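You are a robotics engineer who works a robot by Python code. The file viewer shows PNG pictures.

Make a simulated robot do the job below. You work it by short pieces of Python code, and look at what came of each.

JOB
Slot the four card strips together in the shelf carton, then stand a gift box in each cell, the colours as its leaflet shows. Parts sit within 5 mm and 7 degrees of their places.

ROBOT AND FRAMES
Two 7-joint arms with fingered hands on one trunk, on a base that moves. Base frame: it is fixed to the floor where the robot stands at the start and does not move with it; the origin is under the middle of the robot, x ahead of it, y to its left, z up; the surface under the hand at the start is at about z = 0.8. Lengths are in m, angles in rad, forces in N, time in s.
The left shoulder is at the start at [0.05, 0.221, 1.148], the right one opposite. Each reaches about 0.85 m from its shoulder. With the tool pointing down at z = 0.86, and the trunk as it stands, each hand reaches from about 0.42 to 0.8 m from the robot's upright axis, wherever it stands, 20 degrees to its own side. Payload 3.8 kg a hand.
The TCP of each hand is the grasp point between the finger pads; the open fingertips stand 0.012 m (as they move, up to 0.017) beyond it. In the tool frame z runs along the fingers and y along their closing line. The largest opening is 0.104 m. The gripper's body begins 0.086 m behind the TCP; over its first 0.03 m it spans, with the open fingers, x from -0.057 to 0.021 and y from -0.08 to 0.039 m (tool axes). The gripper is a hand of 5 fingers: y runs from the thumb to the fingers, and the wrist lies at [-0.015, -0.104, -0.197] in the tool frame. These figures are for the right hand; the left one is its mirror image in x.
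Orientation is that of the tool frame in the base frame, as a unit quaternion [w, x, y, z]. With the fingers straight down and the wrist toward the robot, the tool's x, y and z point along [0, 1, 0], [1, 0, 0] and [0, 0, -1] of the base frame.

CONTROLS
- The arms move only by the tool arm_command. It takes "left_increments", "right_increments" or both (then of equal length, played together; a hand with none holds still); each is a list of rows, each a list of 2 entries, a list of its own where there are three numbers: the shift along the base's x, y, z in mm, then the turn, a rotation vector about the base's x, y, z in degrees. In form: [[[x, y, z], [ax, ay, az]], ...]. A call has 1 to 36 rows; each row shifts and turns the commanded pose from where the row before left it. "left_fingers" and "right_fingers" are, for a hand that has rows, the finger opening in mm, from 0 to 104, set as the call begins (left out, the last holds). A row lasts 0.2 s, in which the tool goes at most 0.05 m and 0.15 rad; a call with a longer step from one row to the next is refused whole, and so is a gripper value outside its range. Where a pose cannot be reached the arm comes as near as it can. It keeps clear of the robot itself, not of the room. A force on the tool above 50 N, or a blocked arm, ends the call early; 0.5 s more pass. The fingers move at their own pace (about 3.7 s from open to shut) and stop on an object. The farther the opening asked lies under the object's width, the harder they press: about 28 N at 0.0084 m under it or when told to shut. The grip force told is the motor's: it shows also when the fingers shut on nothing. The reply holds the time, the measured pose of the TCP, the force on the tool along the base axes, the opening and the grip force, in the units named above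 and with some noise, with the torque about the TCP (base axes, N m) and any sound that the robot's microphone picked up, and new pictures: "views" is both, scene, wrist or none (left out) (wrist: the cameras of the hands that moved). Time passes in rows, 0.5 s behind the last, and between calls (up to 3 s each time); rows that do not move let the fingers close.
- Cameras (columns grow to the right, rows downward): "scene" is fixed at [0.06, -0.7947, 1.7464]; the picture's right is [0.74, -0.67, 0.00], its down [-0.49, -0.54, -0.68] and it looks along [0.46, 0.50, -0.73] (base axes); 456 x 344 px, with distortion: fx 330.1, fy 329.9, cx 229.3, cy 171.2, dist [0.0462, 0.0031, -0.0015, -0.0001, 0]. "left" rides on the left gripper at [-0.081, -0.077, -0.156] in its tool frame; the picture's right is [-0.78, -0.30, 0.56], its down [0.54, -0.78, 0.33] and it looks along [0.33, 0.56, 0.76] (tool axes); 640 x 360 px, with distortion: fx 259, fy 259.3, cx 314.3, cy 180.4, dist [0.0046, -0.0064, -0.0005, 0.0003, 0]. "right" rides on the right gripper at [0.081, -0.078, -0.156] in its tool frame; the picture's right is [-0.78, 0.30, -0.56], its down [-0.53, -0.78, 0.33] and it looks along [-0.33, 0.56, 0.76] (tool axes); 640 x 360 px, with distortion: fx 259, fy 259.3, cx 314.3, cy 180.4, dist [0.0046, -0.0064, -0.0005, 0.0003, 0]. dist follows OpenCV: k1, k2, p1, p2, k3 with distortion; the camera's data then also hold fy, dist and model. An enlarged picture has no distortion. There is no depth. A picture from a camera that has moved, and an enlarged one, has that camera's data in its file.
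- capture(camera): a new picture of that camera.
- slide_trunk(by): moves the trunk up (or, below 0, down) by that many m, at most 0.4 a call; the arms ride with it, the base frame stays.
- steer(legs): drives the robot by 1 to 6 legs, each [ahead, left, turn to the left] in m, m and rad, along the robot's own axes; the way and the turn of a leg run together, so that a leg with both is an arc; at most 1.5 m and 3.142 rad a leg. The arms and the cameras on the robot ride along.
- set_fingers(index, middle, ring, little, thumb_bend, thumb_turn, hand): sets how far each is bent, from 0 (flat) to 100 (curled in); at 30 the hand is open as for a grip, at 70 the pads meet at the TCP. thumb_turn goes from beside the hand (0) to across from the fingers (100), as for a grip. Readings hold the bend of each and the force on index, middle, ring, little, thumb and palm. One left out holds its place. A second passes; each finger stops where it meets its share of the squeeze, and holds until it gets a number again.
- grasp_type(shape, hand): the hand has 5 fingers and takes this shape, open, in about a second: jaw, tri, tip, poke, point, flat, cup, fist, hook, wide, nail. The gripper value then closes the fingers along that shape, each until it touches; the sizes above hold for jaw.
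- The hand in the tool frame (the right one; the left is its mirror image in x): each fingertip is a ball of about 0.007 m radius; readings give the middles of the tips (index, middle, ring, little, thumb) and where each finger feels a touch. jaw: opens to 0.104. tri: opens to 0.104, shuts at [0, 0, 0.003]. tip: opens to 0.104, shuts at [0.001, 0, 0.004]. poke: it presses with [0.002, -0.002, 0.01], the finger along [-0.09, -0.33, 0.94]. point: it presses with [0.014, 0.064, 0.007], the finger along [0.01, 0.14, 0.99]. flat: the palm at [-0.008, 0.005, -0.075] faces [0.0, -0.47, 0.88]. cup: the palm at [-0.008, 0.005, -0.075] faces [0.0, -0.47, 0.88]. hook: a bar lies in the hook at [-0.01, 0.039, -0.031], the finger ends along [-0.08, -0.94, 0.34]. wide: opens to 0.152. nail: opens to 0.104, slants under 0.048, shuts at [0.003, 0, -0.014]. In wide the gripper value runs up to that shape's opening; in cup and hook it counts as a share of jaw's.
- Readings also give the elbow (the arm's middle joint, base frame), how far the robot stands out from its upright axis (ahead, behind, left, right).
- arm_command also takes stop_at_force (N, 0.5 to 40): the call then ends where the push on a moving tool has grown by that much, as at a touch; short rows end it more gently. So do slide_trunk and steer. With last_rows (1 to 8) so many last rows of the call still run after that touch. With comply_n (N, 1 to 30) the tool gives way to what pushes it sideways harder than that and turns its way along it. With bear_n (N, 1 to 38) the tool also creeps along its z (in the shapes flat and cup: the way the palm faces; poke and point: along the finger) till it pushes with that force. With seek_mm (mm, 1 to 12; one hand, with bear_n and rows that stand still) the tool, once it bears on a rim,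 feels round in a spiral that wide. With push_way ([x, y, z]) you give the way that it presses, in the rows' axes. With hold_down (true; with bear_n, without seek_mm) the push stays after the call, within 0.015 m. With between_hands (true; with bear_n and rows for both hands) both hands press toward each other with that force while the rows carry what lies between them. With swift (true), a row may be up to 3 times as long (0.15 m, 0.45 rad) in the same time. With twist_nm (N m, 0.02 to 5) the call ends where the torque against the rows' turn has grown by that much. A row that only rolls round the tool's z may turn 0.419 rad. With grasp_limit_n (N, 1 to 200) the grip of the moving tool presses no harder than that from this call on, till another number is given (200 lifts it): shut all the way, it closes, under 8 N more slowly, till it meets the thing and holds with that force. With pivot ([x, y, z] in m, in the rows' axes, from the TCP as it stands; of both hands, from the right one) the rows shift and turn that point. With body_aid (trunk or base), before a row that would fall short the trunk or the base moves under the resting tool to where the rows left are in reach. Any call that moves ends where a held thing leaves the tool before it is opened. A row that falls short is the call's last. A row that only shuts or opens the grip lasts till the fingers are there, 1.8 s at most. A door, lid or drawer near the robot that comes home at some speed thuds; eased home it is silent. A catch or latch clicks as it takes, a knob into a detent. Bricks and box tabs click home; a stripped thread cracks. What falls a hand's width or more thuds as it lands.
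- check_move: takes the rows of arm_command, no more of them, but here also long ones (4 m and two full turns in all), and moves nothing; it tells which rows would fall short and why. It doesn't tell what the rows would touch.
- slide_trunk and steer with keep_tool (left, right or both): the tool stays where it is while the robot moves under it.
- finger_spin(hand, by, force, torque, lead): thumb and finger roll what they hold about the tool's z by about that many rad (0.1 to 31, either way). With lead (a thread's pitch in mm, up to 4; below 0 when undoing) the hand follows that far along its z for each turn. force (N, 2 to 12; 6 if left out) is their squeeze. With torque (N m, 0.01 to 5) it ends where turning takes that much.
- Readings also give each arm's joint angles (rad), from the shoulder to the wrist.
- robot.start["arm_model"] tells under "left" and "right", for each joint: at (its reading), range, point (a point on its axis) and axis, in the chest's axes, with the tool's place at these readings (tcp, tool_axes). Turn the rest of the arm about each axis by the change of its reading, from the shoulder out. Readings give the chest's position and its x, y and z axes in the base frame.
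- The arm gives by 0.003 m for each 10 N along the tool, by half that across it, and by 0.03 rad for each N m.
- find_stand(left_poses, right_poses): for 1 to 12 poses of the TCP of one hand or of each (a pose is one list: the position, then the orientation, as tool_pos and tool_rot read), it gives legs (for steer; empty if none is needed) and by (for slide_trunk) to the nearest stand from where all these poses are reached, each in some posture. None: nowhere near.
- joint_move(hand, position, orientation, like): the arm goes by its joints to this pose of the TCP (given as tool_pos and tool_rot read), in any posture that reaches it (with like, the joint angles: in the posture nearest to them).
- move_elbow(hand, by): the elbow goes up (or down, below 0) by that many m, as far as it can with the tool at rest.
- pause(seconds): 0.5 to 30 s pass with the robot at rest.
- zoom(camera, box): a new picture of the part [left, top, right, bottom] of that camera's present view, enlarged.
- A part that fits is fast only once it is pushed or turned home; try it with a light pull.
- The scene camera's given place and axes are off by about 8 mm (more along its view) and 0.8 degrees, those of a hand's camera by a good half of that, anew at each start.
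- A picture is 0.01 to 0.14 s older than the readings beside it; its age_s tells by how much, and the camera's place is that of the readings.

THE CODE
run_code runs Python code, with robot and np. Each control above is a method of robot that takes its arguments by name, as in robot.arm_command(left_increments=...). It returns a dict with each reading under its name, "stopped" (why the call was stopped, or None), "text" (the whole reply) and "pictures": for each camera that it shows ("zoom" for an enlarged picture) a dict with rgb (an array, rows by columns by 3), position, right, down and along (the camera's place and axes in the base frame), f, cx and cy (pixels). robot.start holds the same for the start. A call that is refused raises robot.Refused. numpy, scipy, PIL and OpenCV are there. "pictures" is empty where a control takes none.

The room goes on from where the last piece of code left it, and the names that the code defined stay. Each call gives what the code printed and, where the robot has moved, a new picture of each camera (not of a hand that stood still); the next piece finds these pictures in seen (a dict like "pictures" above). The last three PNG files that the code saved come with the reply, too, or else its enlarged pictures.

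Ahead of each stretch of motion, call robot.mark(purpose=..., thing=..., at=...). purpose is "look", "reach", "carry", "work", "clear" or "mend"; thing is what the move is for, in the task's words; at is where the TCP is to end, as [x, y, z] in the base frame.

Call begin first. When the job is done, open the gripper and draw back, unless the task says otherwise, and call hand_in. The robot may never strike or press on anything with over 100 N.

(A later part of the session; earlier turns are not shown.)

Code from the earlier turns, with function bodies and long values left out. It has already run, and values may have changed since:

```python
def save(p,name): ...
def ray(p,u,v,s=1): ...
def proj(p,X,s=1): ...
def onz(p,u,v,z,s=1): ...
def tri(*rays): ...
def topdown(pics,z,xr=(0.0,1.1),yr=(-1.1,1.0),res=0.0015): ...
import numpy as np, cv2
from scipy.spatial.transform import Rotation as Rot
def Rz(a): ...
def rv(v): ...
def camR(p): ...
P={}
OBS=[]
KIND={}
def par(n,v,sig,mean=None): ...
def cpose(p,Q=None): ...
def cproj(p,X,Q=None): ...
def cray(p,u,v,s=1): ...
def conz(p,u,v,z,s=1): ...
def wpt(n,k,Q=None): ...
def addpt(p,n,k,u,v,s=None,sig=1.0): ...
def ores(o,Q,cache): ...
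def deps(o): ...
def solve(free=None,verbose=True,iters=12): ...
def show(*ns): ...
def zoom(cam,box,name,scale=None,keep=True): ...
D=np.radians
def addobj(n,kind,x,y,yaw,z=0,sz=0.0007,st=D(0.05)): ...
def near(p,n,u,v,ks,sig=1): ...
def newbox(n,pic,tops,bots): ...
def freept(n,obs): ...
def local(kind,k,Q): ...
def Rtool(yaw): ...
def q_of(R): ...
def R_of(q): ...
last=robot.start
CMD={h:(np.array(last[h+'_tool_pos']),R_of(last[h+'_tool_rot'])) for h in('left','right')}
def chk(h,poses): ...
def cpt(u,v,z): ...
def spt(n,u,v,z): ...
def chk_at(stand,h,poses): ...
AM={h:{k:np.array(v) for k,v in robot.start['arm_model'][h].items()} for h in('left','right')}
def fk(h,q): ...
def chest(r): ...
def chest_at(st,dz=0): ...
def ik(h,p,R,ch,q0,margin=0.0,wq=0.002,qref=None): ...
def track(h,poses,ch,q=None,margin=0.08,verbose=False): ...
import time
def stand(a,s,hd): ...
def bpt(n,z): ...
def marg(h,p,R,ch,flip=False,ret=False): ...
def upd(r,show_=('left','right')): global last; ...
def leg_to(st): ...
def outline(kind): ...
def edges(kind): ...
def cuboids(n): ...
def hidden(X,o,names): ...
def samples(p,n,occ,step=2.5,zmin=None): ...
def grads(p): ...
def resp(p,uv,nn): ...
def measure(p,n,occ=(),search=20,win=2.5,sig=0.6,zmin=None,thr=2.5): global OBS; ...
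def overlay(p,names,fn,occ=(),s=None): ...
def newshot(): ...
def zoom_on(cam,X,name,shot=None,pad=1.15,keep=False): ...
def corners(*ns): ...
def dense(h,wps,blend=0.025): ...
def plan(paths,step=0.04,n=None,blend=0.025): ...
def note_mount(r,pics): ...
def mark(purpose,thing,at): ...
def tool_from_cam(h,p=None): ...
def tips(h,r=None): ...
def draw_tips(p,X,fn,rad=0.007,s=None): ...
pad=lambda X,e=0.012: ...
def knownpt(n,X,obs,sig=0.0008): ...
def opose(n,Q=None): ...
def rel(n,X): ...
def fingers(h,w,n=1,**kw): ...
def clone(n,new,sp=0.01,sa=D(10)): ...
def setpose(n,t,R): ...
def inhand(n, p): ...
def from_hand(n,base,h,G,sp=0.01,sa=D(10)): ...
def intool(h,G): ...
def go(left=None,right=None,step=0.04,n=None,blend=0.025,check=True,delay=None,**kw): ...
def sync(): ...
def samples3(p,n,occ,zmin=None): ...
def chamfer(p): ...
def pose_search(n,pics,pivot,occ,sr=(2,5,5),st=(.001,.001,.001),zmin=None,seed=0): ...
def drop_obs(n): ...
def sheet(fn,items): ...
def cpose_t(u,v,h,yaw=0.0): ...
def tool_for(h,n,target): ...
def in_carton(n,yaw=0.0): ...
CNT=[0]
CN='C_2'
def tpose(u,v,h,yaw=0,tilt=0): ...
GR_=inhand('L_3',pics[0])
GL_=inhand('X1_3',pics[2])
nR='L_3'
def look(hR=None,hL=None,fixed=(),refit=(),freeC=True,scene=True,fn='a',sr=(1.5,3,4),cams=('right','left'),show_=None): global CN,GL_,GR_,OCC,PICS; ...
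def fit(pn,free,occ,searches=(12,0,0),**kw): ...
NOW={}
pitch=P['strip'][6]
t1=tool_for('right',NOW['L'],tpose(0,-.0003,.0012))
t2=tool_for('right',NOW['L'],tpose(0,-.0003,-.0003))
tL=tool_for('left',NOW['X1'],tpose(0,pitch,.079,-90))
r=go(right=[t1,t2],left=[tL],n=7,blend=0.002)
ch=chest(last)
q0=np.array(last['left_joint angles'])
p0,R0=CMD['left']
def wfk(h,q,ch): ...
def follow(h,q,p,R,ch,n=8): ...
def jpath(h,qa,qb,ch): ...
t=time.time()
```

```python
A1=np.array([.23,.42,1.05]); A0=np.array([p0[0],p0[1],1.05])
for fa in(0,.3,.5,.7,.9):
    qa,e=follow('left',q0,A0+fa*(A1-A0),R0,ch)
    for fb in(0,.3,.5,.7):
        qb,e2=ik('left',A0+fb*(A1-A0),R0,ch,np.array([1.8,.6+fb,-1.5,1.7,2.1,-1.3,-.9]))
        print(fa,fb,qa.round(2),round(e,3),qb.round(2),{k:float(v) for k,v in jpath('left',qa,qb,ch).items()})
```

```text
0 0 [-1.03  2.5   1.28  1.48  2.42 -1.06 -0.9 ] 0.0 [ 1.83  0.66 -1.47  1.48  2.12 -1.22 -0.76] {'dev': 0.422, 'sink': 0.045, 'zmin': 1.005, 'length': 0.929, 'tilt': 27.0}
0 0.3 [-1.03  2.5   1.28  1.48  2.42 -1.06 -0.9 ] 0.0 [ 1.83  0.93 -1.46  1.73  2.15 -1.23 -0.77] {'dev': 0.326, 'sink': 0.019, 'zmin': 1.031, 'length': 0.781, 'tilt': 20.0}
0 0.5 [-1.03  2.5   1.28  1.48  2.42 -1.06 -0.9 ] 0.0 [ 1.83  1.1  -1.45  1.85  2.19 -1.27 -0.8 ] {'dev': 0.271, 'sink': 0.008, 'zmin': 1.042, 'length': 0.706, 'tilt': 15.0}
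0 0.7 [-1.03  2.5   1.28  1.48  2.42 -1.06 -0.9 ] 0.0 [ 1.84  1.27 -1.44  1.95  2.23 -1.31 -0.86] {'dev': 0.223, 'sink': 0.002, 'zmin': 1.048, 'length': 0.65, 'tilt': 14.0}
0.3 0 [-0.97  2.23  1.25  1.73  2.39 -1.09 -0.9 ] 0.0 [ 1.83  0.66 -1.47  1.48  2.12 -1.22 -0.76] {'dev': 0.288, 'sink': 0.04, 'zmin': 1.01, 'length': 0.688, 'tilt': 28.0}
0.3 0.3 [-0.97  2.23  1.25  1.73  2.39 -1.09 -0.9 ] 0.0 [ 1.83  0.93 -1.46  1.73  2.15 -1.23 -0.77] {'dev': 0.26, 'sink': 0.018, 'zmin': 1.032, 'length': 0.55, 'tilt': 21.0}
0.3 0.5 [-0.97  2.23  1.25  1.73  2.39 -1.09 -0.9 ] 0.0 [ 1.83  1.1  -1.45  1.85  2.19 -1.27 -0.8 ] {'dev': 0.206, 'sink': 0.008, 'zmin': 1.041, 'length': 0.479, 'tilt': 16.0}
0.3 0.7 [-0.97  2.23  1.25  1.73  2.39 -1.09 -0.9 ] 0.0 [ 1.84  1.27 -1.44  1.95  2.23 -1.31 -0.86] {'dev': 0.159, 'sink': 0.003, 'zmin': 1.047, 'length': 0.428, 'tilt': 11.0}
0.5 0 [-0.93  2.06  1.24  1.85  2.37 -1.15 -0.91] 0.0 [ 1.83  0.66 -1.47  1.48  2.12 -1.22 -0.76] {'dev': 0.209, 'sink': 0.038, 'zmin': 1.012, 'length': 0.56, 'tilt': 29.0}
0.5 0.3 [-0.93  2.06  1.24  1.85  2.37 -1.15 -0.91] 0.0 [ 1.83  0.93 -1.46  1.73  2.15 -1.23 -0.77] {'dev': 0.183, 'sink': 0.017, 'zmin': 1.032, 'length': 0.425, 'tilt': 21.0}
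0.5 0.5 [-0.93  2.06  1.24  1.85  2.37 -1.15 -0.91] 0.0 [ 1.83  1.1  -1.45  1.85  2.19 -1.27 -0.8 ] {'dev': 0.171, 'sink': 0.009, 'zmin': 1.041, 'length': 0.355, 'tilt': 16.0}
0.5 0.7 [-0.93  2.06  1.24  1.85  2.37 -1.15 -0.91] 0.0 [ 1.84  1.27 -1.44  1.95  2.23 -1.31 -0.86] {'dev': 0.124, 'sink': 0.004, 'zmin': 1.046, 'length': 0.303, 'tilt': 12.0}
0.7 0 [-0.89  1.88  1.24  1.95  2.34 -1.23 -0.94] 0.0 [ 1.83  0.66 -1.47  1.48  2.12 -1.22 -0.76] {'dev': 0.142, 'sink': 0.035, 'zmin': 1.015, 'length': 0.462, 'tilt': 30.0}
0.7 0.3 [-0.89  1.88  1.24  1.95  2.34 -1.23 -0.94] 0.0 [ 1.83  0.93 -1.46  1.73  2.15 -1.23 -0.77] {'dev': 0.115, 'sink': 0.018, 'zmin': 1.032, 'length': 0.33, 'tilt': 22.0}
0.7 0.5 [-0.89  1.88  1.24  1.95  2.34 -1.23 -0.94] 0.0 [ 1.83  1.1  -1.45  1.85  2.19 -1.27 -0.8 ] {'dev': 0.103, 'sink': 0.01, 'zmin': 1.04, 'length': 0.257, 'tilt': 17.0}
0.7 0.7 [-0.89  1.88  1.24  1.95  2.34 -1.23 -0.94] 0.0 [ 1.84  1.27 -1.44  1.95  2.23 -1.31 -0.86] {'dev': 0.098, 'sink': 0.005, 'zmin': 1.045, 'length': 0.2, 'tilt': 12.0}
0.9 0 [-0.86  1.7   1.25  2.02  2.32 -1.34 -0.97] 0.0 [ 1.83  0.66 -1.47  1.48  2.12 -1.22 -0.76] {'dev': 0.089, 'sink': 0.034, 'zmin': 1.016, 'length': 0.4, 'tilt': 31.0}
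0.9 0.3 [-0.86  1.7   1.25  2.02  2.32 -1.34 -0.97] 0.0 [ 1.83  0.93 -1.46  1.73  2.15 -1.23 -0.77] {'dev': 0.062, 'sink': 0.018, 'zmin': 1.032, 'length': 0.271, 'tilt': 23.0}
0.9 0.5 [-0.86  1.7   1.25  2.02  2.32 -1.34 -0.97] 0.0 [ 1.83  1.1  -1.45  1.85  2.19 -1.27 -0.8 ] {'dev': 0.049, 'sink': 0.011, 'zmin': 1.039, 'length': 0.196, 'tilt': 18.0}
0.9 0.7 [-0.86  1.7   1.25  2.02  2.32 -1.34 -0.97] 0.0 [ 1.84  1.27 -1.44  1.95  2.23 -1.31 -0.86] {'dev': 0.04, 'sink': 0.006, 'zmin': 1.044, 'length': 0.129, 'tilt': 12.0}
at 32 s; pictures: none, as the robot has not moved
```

```python
A=A0+0.8*(A1-A0); B=A0+0.5*(A1-A0)
mark('mend','first cross strip',tL[0])
r=go(right=[t1,t2],left=[(p0+[-.01,.005,.07],R0),(A,R0)],blend=0.04); print(r['left_joint angles'],r['right_fingertips'])
ch=chest(r); qb,e2=ik('left',B,R0,ch,np.array([1.7,1.1,-1.35,1.85,2.2,-1.3,-.8])); jp=jpath('left',np.array(r['left_joint angles']),qb,ch); print(qb,jp)
if jp['dev']<0.15 and jp['zmin']>1.02:
    r=upd(robot.joint_move(hand='left',position=[float(x) for x in B],orientation=[float(x) for x in q_of(R0)],like=[float(x) for x in qb])); CMD['left']=(B,R0); print(r['left_joint angles'],r['right_fingertips'],r['left_fingertips'])
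    look('L','X1',show_=[1,3,5,6])
```

```text
t 34.6 stopped: None base [-0.0078, 0.0369, 0.399] []
left [0.2748, 0.393, 1.0492] yaw -65.6 z [ 0.025 -0.058 -0.998] F [-0.7, -0.2, 0.1] M [0.02, -0.01, -0.03] w 0.0 g 19.7 [8.7, 9.9, 0.0, 0.0, 18.6, 0.1]
right [0.5264, 0.0987, 0.8661] yaw 38.0 z [ 0.003  0.092 -0.996] F [-0.3, -0.8, -0.2] M [0.04, -0.02, -0.02] w 0.0 g 8.1 [3.2, 3.5, 0.0, 0.0, 6.7, 0.1]
[-0.763, 1.798, 1.115, 1.983, 2.354, -1.271, -0.972] [[0.0084, 0.0078, 0.0032], [-0.0087, 0.0054, 0.0042], [-0.0252, -0.004, -0.0661], [-0.0374, -0.0063, -0.0707], [-0.0012, -0.0058, 0.0031]]
[ 1.7414  1.0942 -1.3381  1.8521  2.149  -1.2995 -0.7806] {'dev': np.float64(0.072), 'sink': np.float64(0.011), 'zmin': np.float64(1.038), 'length': np.float64(0.221), 'tilt': 16}
Traceback (most recent call last):
  File "code38", line 7, in <module>
    r=upd(robot.joint_move(hand='left',position=[float(x) for x in B],orientation=[float(x) for x in q_of(R0)],like=[float(x) for x in qb])); CMD['left']=(B,R0); print(r['left_joint angles'],r['right_fingertips'],r['left_fingertips'])
          ~~~~~~~~~~~~~~~~^^^^^^^^^^^^^^^^^^^^^^^^^^^^^^^^^^^^^^^^^^^^^^^^^^^^^^^^^^^^^^^^^^^^^^^^^^^^^^^^^^^^^^^^^^^^^^^^^^^^^^^^^^^^^^^^^
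Refused: it found no way there; nothing moved
at 35 s; pictures: scene, right, left
```

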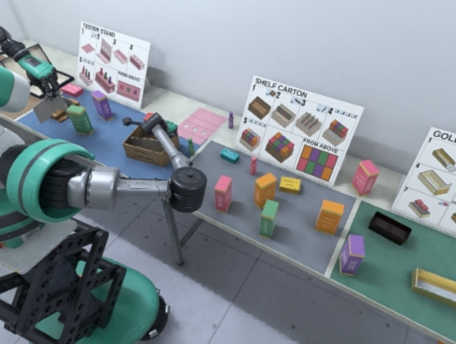

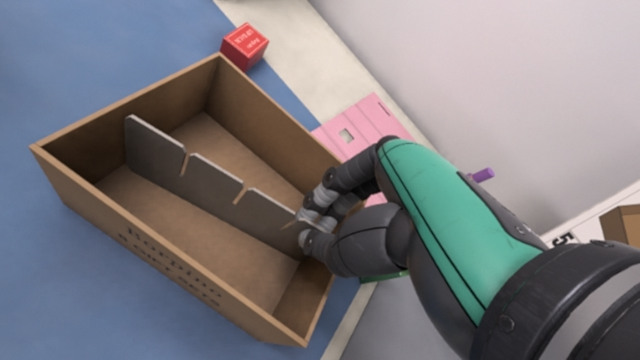

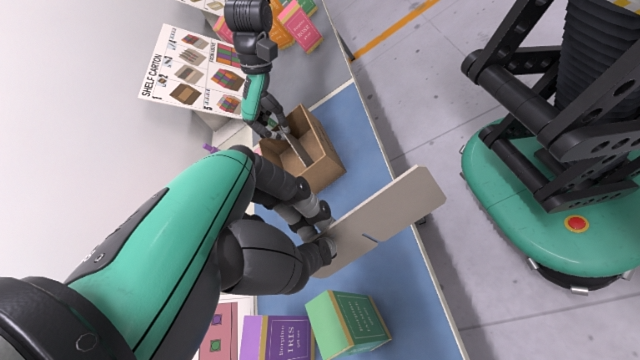

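```python
qa=np.array(last['left_joint angles']); ch=chest(last); done=False
for fb,dz,j1 in [(.55,0,1.3),(.65,0,1.5),(.65,0,1.0),(.75,0,1.2),(.75,0,.7),(.8,0,.5)]:
    B=A0+fb*(A1-A0)+[0,0,dz]; qb,e2=ik('left',B,R0,ch,np.array([j1,1.2,0.38-j1,1.9,2.25,-1.3,-.9])); jp=jpath('left',qa,qb,ch); print(fb,qb.round(2),round(e2,4),{k:float(v) for k,v in jp.items()})
    if jp['dev']<0.12 and jp['zmin']>1.02 and e2<1e-3:
        try:
            r=upd(robot.joint_move(hand='left',position=[float(x) for x in B],orientation=[float(x) for x in q_of(R0)],like=[float(x) for x in qb])); CMD['left']=(B,R0); done=True; break
        except robot.Refused as e: print('refused',e)
print(done,last['left_joint angles'])
```

```text
0.55 [ 1.45  1.08 -0.98  1.88  2.04 -1.42 -0.73] 0.0 {'dev': 0.078, 'sink': 0.014, 'zmin': 1.035, 'length': 0.223, 'tilt': 13.0}
refused it found no way there; nothing moved
0.65 [ 1.57  1.2  -1.13  1.93  2.14 -1.37 -0.79] 0.0 {'dev': 0.069, 'sink': 0.008, 'zmin': 1.041, 'length': 0.18, 'tilt': 12.0}
refused it found no way there; nothing moved
0.65 [ 1.23  1.1  -0.72  1.93  2.   -1.51 -0.72] 0.0 {'dev': 0.08, 'sink': 0.013, 'zmin': 1.036, 'length': 0.204, 'tilt': 10.0}
t 38.9 stopped: None base [-0.0077, 0.0369, 0.399] []
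left [0.3077, 0.3722, 1.0512] yaw -65.7 z [ 0.028 -0.062 -0.998] F [0.7, 0.0, 0.5] M [0.0, 0.02, -0.01] w 0.0 g 19.9 [8.7, 10.0, 0.0, 0.0, 18.6, 0.0]
right [0.5272, 0.0986, 0.8665] yaw 38.0 z [ 0.003  0.092 -0.996] F [-0.5, -0.1, 0.5] M [0.0, -0.02, -0.03] w 0.0 g 7.8 [3.2, 3.6, 0.1, 0.1, 6.8, 0.1]
True [-1.15, 1.899, 1.513, 1.929, 2.267, -1.26, -0.883]
at 39 s; pictures: scene, left
```

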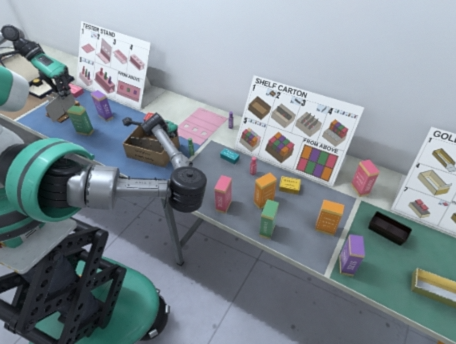

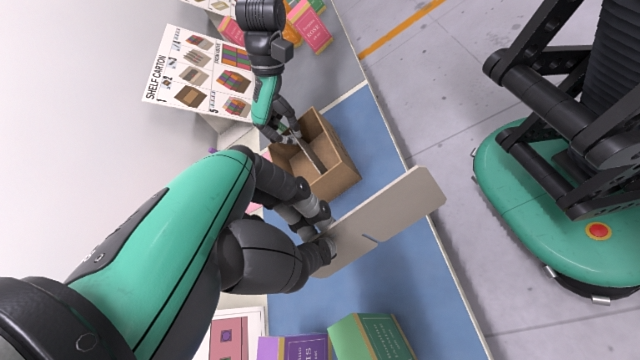

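```python
print(last['text'][-300:])
qa=np.array(last['left_joint angles']); ch=chest(last)
def self_motion(h,q,p,R,ch,steps=60):
    out=[]; lo,hi=AM[h]['range'].T
    for i in range(steps):
        a,b,pts,ax=fk(h,q); J=np.vstack([np.cross(ax,a-pts).T,ax.T]); nv=np.linalg.svd(J)[2][-1]
        if wfk(h,q+1e-3*nv,ch)[2][3,2]>wfk(h,q,ch)[2][3,2]: nv=-nv
        q,e=ik(h,p,R,ch,q+0.06*nv)
        if i%12==11: out.append((q.round(2),round(float(wfk(h,q,ch)[2][3,2]),3)))
    return out
for A,yw in [((.27,.41,1.03),-15),((.24,.43,1.03),-25),((.22,.46,1.03),-30),((.17,.46,1.03),-50)]:
    A=np.array(A); q,e=follow('left',qa,A,Rtool(D(yw)),ch,16); print(A,yw,q.round(2),wfk('left',q,ch)[2][3].round(3),chk('left',[(A,Rtool(D(yw)))])['text'][:60].replace('\n',' '))
    for o in self_motion('left',q,A,Rtool(D(yw)),ch): print('   ',o)
```

```text
ght_elbow: [0.3523, -0.3104, 1.0788]
trunk travel left (down, up): [-0.225, 0.231]
robot x, y, heading: [-0.0077, 0.0369, 0.399]
stands out: [0.569, 0.36, 0.555, 0.531]
chest position: [-0.0008, 0.0415, 1.1543]
chest axes: [[0.9149, 0.3795, -0.1376], [-0.3831, 0.9237, 0.0], [0.1271, 0.0528, 0.9905]]
[0.27 0.41 1.03] -15 [-1.08  1.57  1.49  2.32  1.69 -1.13  0.12] [-0.136  0.541  1.157] every row is in reach left fingertips at the last pose, as n
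    (array([-0.57,  1.57,  0.98,  2.32,  1.68, -1.13,  0.12]), 1.156)
    (array([-0.06,  1.56,  0.47,  2.32,  1.68, -1.14,  0.12]), 1.154)
    (array([ 0.4 ,  1.43,  0.05,  2.32,  1.61, -1.26,  0.13]), 1.118)
    (array([ 0.51,  0.94,  0.11,  2.32,  1.35, -1.7 ,  0.09]), 1.001)
    (array([ 0.58,  0.59,  0.17,  2.32,  1.14, -2.01, -0.02]), 0.944)
[0.24 0.43 1.03] -25 [-1.1   1.46  1.52  2.29  1.86 -1.17 -0.22] [-0.165  0.531  1.146] every row is in reach left fingertips at the last pose, as n
    (array([-0.58,  1.44,  1.03,  2.29,  1.82, -1.23, -0.2 ]), 1.128)
    (array([-0.06,  1.34,  0.56,  2.29,  1.75, -1.35, -0.18]), 1.094)
    (array([ 0.34,  1.  ,  0.31,  2.29,  1.55, -1.68, -0.15]), 1.008)
    (array([ 0.5 ,  0.66,  0.31,  2.28,  1.34, -2.01, -0.2 ]), 0.948)
    (array([ 0.5 ,  0.66,  0.31,  2.28,  1.34, -2.01, -0.2 ]), 0.948)
[0.22 0.46 1.03] -30 [-1.11  1.39  1.53  2.21  1.97 -1.24 -0.45] [-0.181  0.523  1.141] every row is in reach left fingertips at the last pose, as n
    (array([-0.58,  1.36,  1.05,  2.21,  1.9 , -1.33, -0.41]), 1.113)
    (array([-0.06,  1.23,  0.62,  2.21,  1.78, -1.49, -0.37]), 1.066)
    (array([ 0.34,  0.89,  0.42,  2.21,  1.56, -1.84, -0.33]), 0.983)
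    (array([ 0.44,  0.72,  0.41,  2.21,  1.45, -2.01, -0.34]), 0.956)
    (array([ 0.44,  0.72,  0.41,  2.21,  1.45, -2.01, -0.34]), 0.956)
[0.17 0.46 1.03] -50 [-1.11  1.32  1.54  2.18  2.16 -1.43 -0.86] [-0.199  0.512  1.134] every row is in reach left fingertips at the last pose, as n
    (array([-0.58,  1.28,  1.09,  2.18,  2.07, -1.54, -0.79]), 1.096)
    (array([-0.06,  1.12,  0.7 ,  2.18,  1.94, -1.74, -0.7 ]), 1.038)
    (array([ 0.27,  0.87,  0.55,  2.18,  1.78, -2.01, -0.62]), 0.978)
    (array([ 0.27,  0.87,  0.55,  2.18,  1.78, -2.01, -0.62]), 0.978)
    (array([ 0.27,  0.87,  0.55,  2.18,  1.78, -2.01, -0.62]), 0.978)
at 39 s; pictures: scene
```

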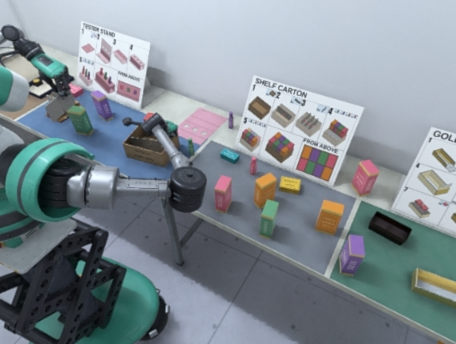

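```python
mark('mend','first cross strip',tL[0])
r=go(left=[(np.array([.235,.435,1.03]),Rtool(D(-27)))]); print(r['left_joint angles'],r['left_elbow'])
r=upd(robot.move_elbow(hand='left',by=-0.16),['left']); print(r['left_joint angles'],r['left_elbow'])
print(robot.check_move(**plan({'left':[(p0+[0,0,.06],R0),tL,(tL[0]-[0,0,.08],tL[1])]}))['text'])
print(follow('left',np.array(r['left_joint angles']),p0+[0,0,.06],R0,chest(r),16))
```

```text
t 41.1 stopped: None base [-0.0078, 0.0369, 0.399] []
left [0.2348, 0.4357, 1.0302] yaw -27.3 z [-0.001  0.002 -1.   ] F [0.0, -0.9, 0.2] M [-0.03, 0.02, 0.01] w 0.0 g 20.2 [8.6, 10.0, 0.0, 0.0, 18.5, 0.0]
[-0.766, 1.433, 1.201, 2.269, 1.869, -1.229, -0.283] [-0.1638, 0.5322, 1.1343]
t 43.3 stopped: None base [-0.0077, 0.037, 0.399] []
left [0.2353, 0.4357, 1.0304] yaw -27.1 z [ 0.  0. -1.] F [0.9, -0.4, -0.7] M [0.0, 0.01, -0.02] w 0.0 g 20.6 [8.7, 9.9, 0.1, 0.0, 18.4, 0.1]
[0.412, 0.822, 0.328, 2.271, 1.468, -1.862, -0.215] [-0.0615, 0.4982, 0.973]
every row is in reach
left fingertips at the last pose, as now bent (base frame): [[0.493, 0.192, 0.863], [0.51, 0.2, 0.863], [0.519, 0.218, 0.932], [0.53, 0.224, 0.937], [0.497, 0.206, 0.863]]
(array([ 1.1402,  0.3014, -0.4945,  1.5081,  1.3418, -1.7584, -0.6957]), np.float64(3.4534179799923185e-06))
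at 43 s; pictures: scene, left
```

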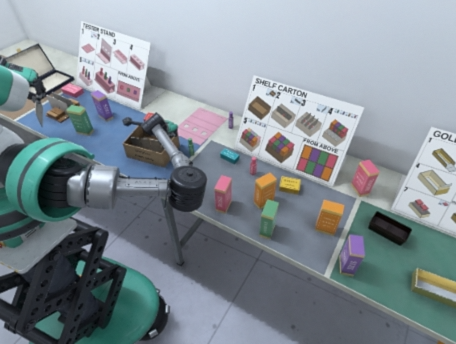

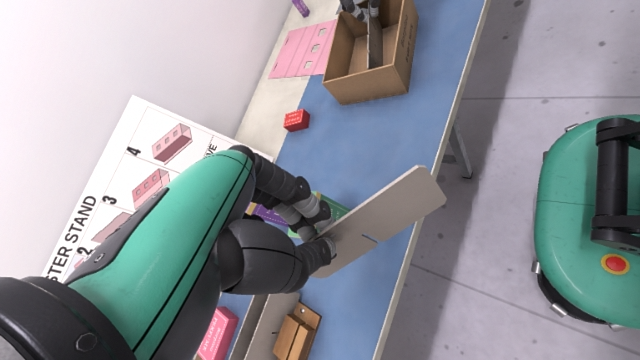

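```python
look('L','X1',show_=[1,3,5,6],sr=(1.5,4,7)); print(last['right_fingertips'],last['right_finger forces'],last['right_ft_force'])
o,Rc=cpose_t(0,0,0)
for k in [(0,'bot',1),(0,'st',1),(0,'bot',-1),(0,'st',-1)]: print(k,((wpt(NOW['L'],k)-o)@Rc*1000).round(1))
```

```text
search [0.32, 0.3, 0.27]
{'L_5': (98, 0.36, 2), 'X1_5': (18, 0.22, 2), 'C_5': (80, 0.42, 3)}
right in hand (array([ -0.9,  55.1, -64.5]), array([-3.76,  3.06, -1.53]))
left in hand (array([ -2. , -22.3, -61.9]), array([0.1 , 3.84, 4.05]))
L_5 bottom uvh [-9.1 -1.  -0.4] top [-9.4 -1.6 69.5] turn about u,v,z [ 0.47 -0.21  9.47]
X1_5 bottom uvh [-125.9  362.8  163.6] top [-123.2  359.   233.3] turn about u,v,z [ 3.73  1.03 39.74]
C_5 [500.3 152.5  -0.3] [27.18  0.01 -0.  ] +- [0.2 0.3 0.1] [0.05 0.02 0.02]
shot24 [ 0.7 -1.  -1.2] [-0.    0.04  0.02] +- [0.3 0.3 0.2] [0.04 0.05 0.04]
shot25 [-0.1 -0.6  0.1] [ 0.06 -0.02 -0.05] +- [0.3 0.3 0.3] [0.04 0.04 0.04]
[[0.0087, 0.0069, 0.0031], [-0.0087, 0.0054, 0.0042], [-0.0252, -0.004, -0.0661], [-0.0374, -0.0063, -0.0707], [0.0001, -0.0063, 0.0029]] [3.3, 3.7, 0.0, 0.0, 7.1, 0.0] [0.3, 0.4, 1.9]
(0, 'bot', 1) [-22.   76.2   0.3]
(0, 'st', 1) [-22.8  79.3  64.2]
(0, 'bot', -1) [  3.7 -78.3  -1. ]
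(0, 'st', -1) [  4.2 -82.4  62.9]
at 43 s; pictures: a.png
```

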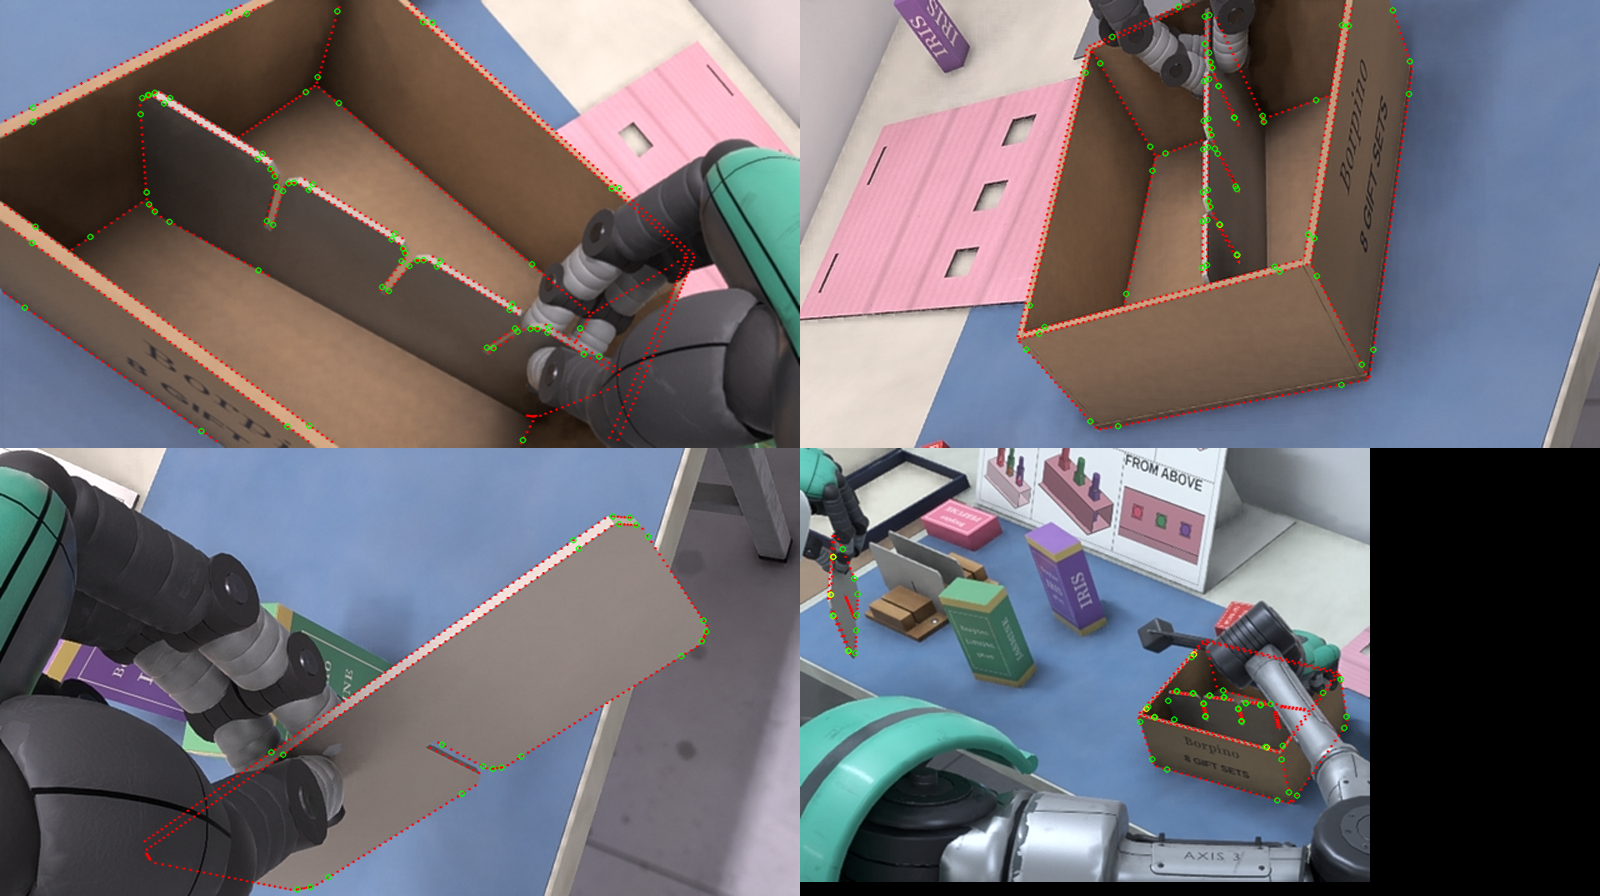

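```python
t1=tool_for('right',NOW['L'],tpose(-.0091,-.0003,.0008,9.4)); t2=tool_for('right',NOW['L'],tpose(-.004,0,.0008,4.0)); tL=tool_for('left',NOW['X1'],tpose(0,pitch+.03,.088,-90))
mark('carry','long card strip and first cross strip',tL[0])
r=go(right=[t1,t2],left=[(p0+[-.03,.01,.06],R0),tL],blend=0.05,step=0.035); print(r['right_fingertips'],r['left_fingertips'],r['left_joint angles'],r['left_elbow'])
look('L','X1',show_=[1,2,4,6],sr=(1.5,3,5))
def ends(n):
    o,Rc=cpose_t(0,0,0); print([((wpt(n,k)-o)@Rc*1000).round(1).tolist() for k in [(0,'bot',1),(0,'st',1),(0,'bot',-1),(0,'st',-1)]])
ends(NOW['L'])
```

```text
t 46.2 stopped: None base [-0.0077, 0.0369, 0.399] []
left [0.4874, 0.2257, 0.9549] yaw -66.7 z [ 0.023 -0.063 -0.998] F [-0.4, -0.8, -0.4] M [0.03, -0.01, 0.01] w 0.0 g 19.8 [9.1, 10.2, 0.1, 0.0, 19.1, 0.0]
right [0.5262, 0.0988, 0.8666] yaw 32.9 z [ 0.009  0.084 -0.996] F [-0.3, 0.5, -0.1] M [-0.01, -0.03, 0.0] w 0.0 g 7.9 [3.6, 3.5, 0.0, 0.1, 7.1, 0.0]
[[0.009, 0.0074, 0.0038], [-0.008, 0.0066, 0.0037], [-0.0252, -0.004, -0.0661], [-0.0374, -0.0063, -0.0707], [0.0001, -0.0063, 0.0029]] [[-0.0092, 0.0067, 0.004], [0.0095, 0.0051, 0.0043], [0.0255, -0.0037, -0.0658], [0.0367, -0.0055, -0.0712], [-0.0002, -0.0049, 0.0033]] [1.126, 0.253, -0.689, 1.412, 1.323, -1.548, -0.733] [0.1615, 0.4082, 1.0096]
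search [0.38, 0.27, 0.27]
{'L_6': (109, 0.35, 2), 'X1_6': (62, 0.31, 1), 'C_6': (81, 0.45, 1)}
right in hand (array([ -2.6,  55.4, -65.6]), array([-3.83,  3.29,  0.3 ]))
left in hand (array([ -2.6, -22.4, -61.7]), array([0.11, 3.84, 4.23]))
L_6 bottom uvh [-5.8 -0.1  0.3] top [-5.8 -0.  70.2] turn about u,v,z [-0.06 -0.02  6.11]
X1_6 bottom uvh [-0.3 71.6 87.6] top [  0.   71.5 157.5] turn about u,v,z [0.03 0.25 0.35]
C_6 [500.4 152.2  -0.2] [27.13  0.   -0.01] +- [0.1 0.2 0.1] [0.05 0.02 0.02]
shot26 [-0.4 -0.7  0. ] [-0.01 -0.01 -0.05] +- [0.2 0.2 0.2] [0.04 0.04 0.04]
shot27 [ 0.1 -0.3  0.2] [0.   0.06 0.01] +- [0.2 0.3 0.2] [0.04 0.04 0.04]
[[-14.1, 77.8, 0.2], [-14.5, 81.5, 64.1], [2.6, -78.0, 0.4], [2.9, -81.6, 64.2]]
at 46 s; pictures: scene, right, left, a.png
```

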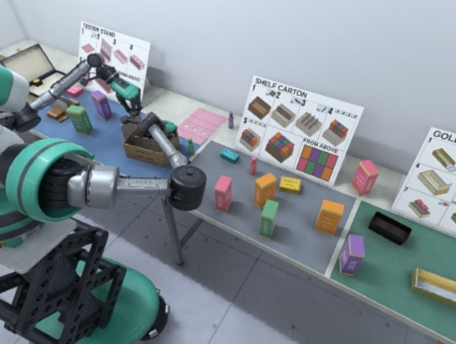

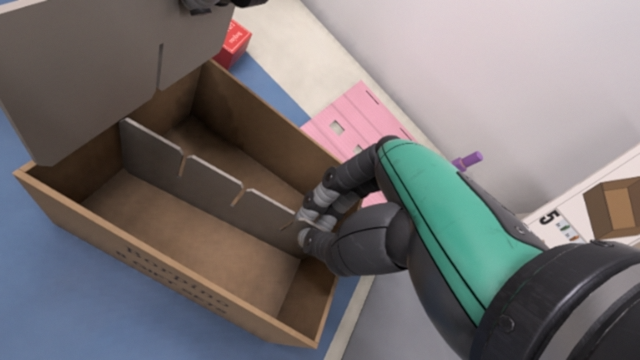

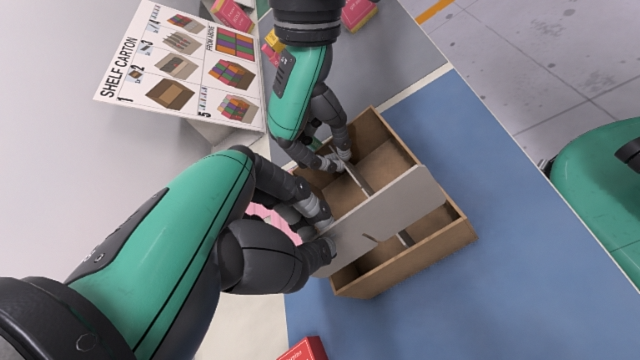

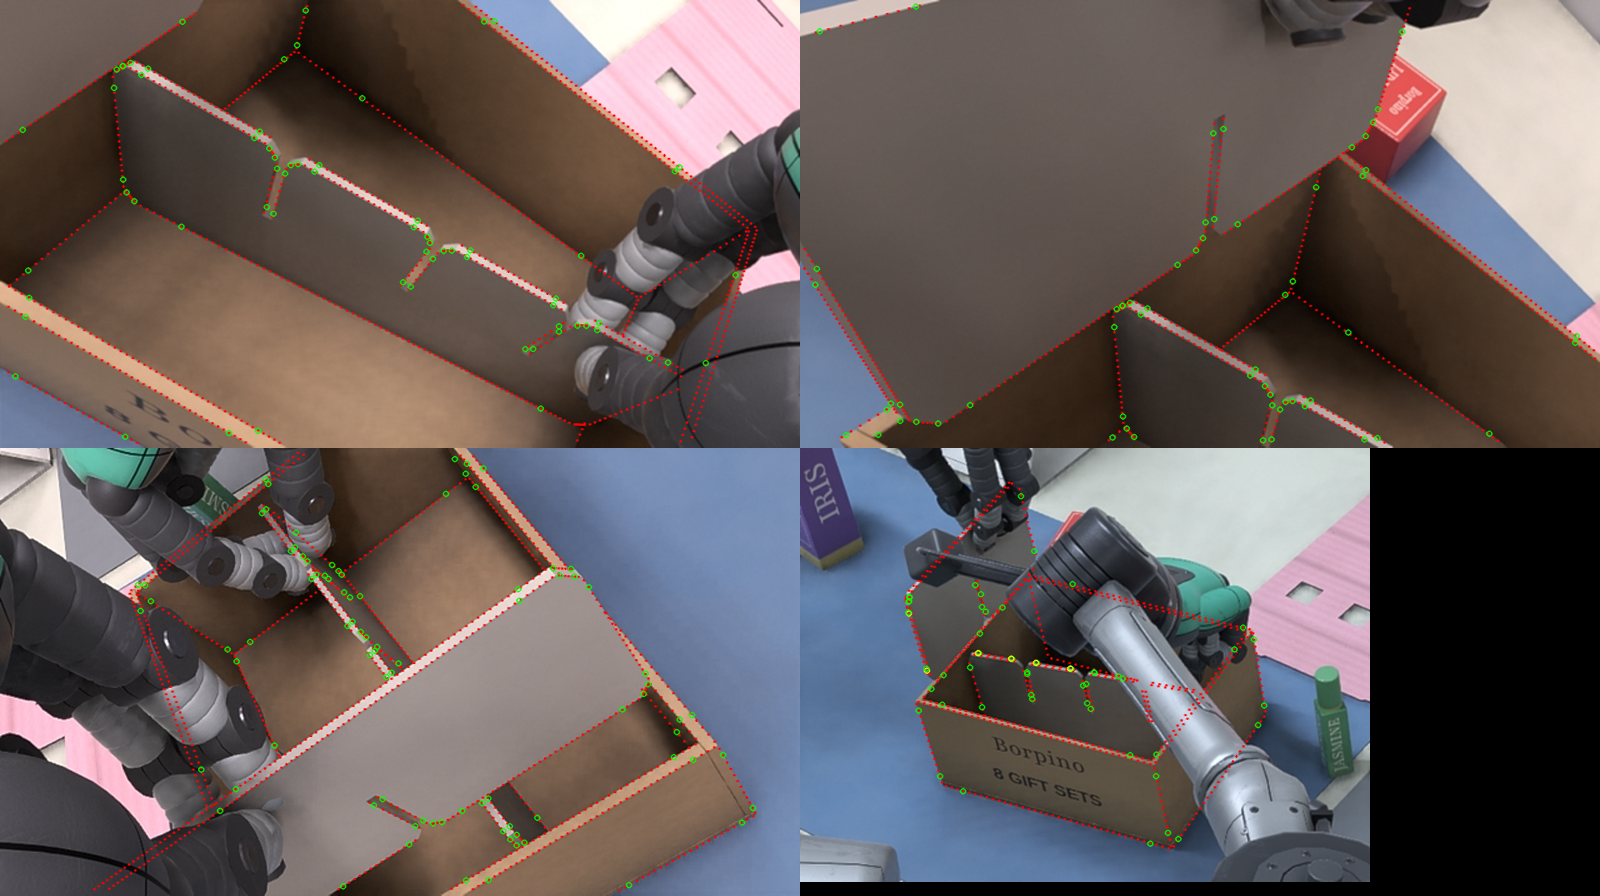

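```python
t2=tool_for('right',NOW['L'],tpose(0,0,.0005,0)); tL=tool_for('left',NOW['X1'],tpose(0,pitch,.077,-90))
mark('carry','long card strip and first cross strip',tL[0])
r=go(right=[t2],left=[tL],n=10); print(r['right_fingertips'],r['left_fingertips'],r['left_joint angles'],r['left_elbow'])
look('L','X1',show_=[1,2,4,6],sr=(1.5,3,5)); ends(NOW['L']); ends(NOW['X1'])
```

```text
t 48.4 stopped: None base [-0.0077, 0.0369, 0.399] []
left [0.5007, 0.1989, 0.9435] yaw -67.2 z [ 0.026 -0.056 -0.998] F [0.0, -0.2, -0.5] M [0.02, -0.04, 0.01] w 0.0 g 19.6 [8.9, 10.1, 0.0, 0.0, 19.2, 0.0]
right [0.527, 0.0981, 0.8667] yaw 26.9 z [ 0.017  0.085 -0.996] F [-0.2, 0.5, 0.0] M [0.03, 0.01, -0.01] w 0.0 g 8.1 [3.4, 3.7, 0.0, 0.1, 7.1, 0.0]
[[0.009, 0.0074, 0.0038], [-0.008, 0.0066, 0.0037], [-0.0252, -0.004, -0.0661], [-0.0374, -0.0063, -0.0707], [0.0001, -0.0063, 0.0029]] [[-0.0092, 0.0067, 0.004], [0.0095, 0.0051, 0.0043], [0.0255, -0.0037, -0.0658], [0.0367, -0.0055, -0.0712], [-0.0002, -0.0049, 0.0033]] [1.136, 0.187, -0.728, 1.356, 1.285, -1.506, -0.737] [0.1724, 0.3916, 1.0115]
search [0.46, 0.26, 0.33]
{'L_7': (96, 0.35, 0), 'X1_7': (75, 0.37, 2), 'C_7': (77, 0.51, 0)}
right in hand (array([ -3.5,  55.4, -64. ]), array([-4.01,  3.61,  0.84]))
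left in hand (array([ -1.9, -21.9, -61.8]), array([0.16, 3.82, 4.19]))
L_7 bottom uvh [-1.5 -0.5  0.1] top [-0.8 -0.3 70. ] turn about u,v,z [-0.1   0.54  0.56]
X1_7 bottom uvh [-0.6 41.1 76.6] top [ -0.7  40.8 146.5] turn about u,v,z [ 0.28 -0.09 -0.03]
C_7 [499.9 152.5  -0.3] [27.13  0.    0.01] +- [0.2 0.2 0.1] [0.05 0.02 0.02]
shot28 [ 0.5 -1.  -1.5] [ 0.11 -0.   -0.06] +- [0.2 0.2 0.2] [0.04 0.04 0.04]
shot29 [-0.2 -0.3  0.7] [0.06 0.   0.08] +- [0.2 0.3 0.2] [0.04 0.04 0.04]
[[-2.3, 77.9, -0.0], [-1.7, 81.6, 63.9], [-0.7, -78.8, 0.3], [-0.1, -82.4, 64.2]]
[[60.3, 41.1, 76.7], [63.9, 40.8, 140.6], [-61.5, 41.2, 76.5], [-65.3, 40.9, 140.4]]
at 48 s; pictures: scene, right, left, a.png
```

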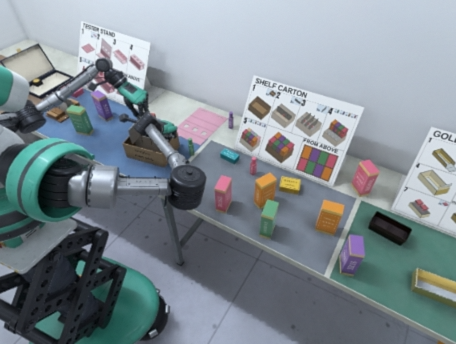

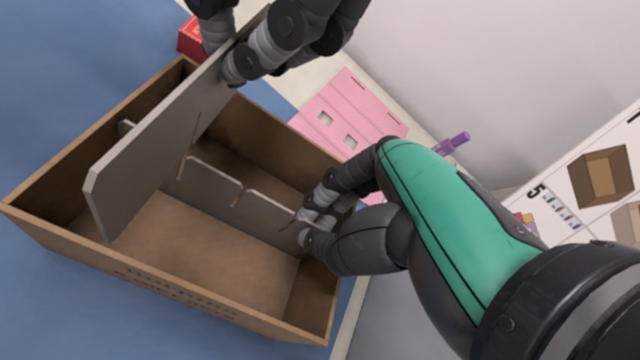

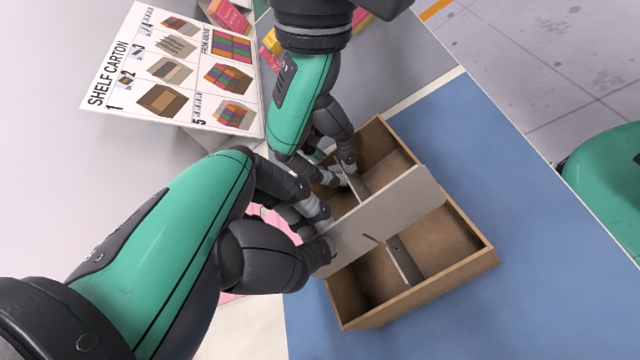

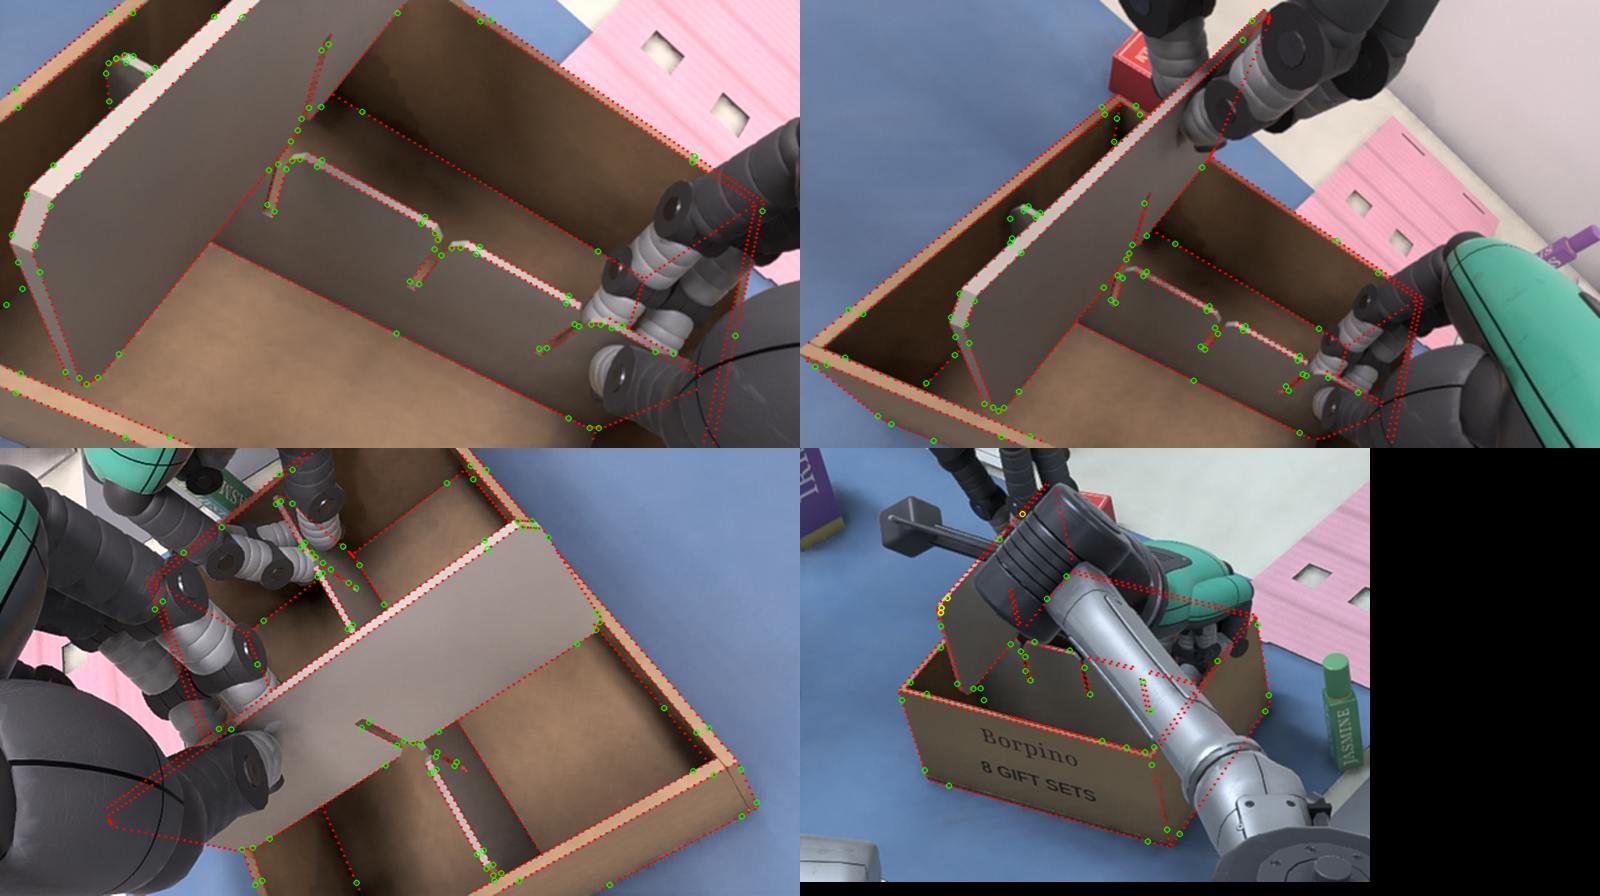

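```python
t2=tool_for('right',NOW['L'],tpose(-.0003,-.0003,.0001,-.1,.3)); tL=tool_for('left',NOW['X1'],tpose(0,.0414,.074,-90)); tL2=tool_for('left',NOW['X1'],tpose(0,.0414,.069,-90))
mark('work','first cross strip',tool_for('left',NOW['X1'],tpose(0,.0414,0,-90))[0])
r=go(right=[t2],left=[tL,tL2],n=4,blend=0.001); print(r['right_fingertips'],r['left_fingertips'])
look('L','X1',show_=[1,4],sr=(1,2,2)); ends(NOW['L']); ends(NOW['X1'])
```

```text
t 49.7 stopped: None base [-0.0078, 0.0369, 0.399] []
left [0.5013, 0.1996, 0.9352] yaw -67.2 z [ 0.035 -0.062 -0.997] F [-0.4, 0.6, -0.1] M [0.01, 0.01, -0.01] w 0.0 g 20.0 [9.0, 10.1, 0.0, 0.1, 19.1, 0.1]
right [0.5269, 0.0996, 0.8662] yaw 25.9 z [ 0.025  0.093 -0.995] F [-1.2, -0.3, 0.4] M [-0.01, 0.01, -0.03] w 0.0 g 8.2 [3.2, 3.7, 0.1, 0.0, 6.9, 0.0]
[[0.009, 0.0074, 0.0038], [-0.0089, 0.0054, 0.0042], [-0.0252, -0.004, -0.0661], [-0.0374, -0.0063, -0.0707], [0.0001, -0.0063, 0.0029]] [[-0.0092, 0.0067, 0.004], [0.0095, 0.0051, 0.0043], [0.0255, -0.0037, -0.0658], [0.0367, -0.0055, -0.0712], [-0.0002, -0.0049, 0.0033]]
search [0.53, 0.41, 0.36]
{'L_8': (71, 0.57, 0), 'X1_8': (56, 0.55, 3), 'C_8': (73, 0.58, 0)}
right in hand (array([ -2.2,  56. , -66.4]), array([-4.01,  4.49, -1.39]))
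left in hand (array([ -2.4, -23.6, -61.3]), array([0.13, 3.92, 4.31]))
L_8 bottom uvh [ 1.9  0.8 -1.1] top [ 3.1  0.5 68.8] turn about u,v,z [ 0.21  0.94 -2.51]
X1_8 bottom uvh [ 1.2 41.3 68.5] top [  0.8  41.6 138.4] turn about u,v,z [-0.26 -0.38 -0.02]
C_8 [499.9 152.2  -0.2] [27.08 -0.    0.  ] +- [0.2 0.2 0.1] [0.05 0.02 0.02]
shot30 [-0.6 -1.2 -0.8] [ 0.03 -0.01 -0.02] +- [0.2 0.2 0.2] [0.04 0.04 0.04]
shot31 [-0.7  0.   0.6] [-0.04 -0.04  0.05] +- [0.2 0.3 0.2] [0.04 0.04 0.05]
[[5.4, 79.1, -0.8], [6.6, 82.5, 63.1], [-1.5, -77.5, -1.3], [-0.6, -81.4, 62.5]]
[[62.2, 41.3, 68.9], [65.4, 41.6, 132.8], [-59.7, 41.3, 68.1], [-63.8, 41.6, 131.9]]
at 50 s; pictures: scene, left, a.png
```

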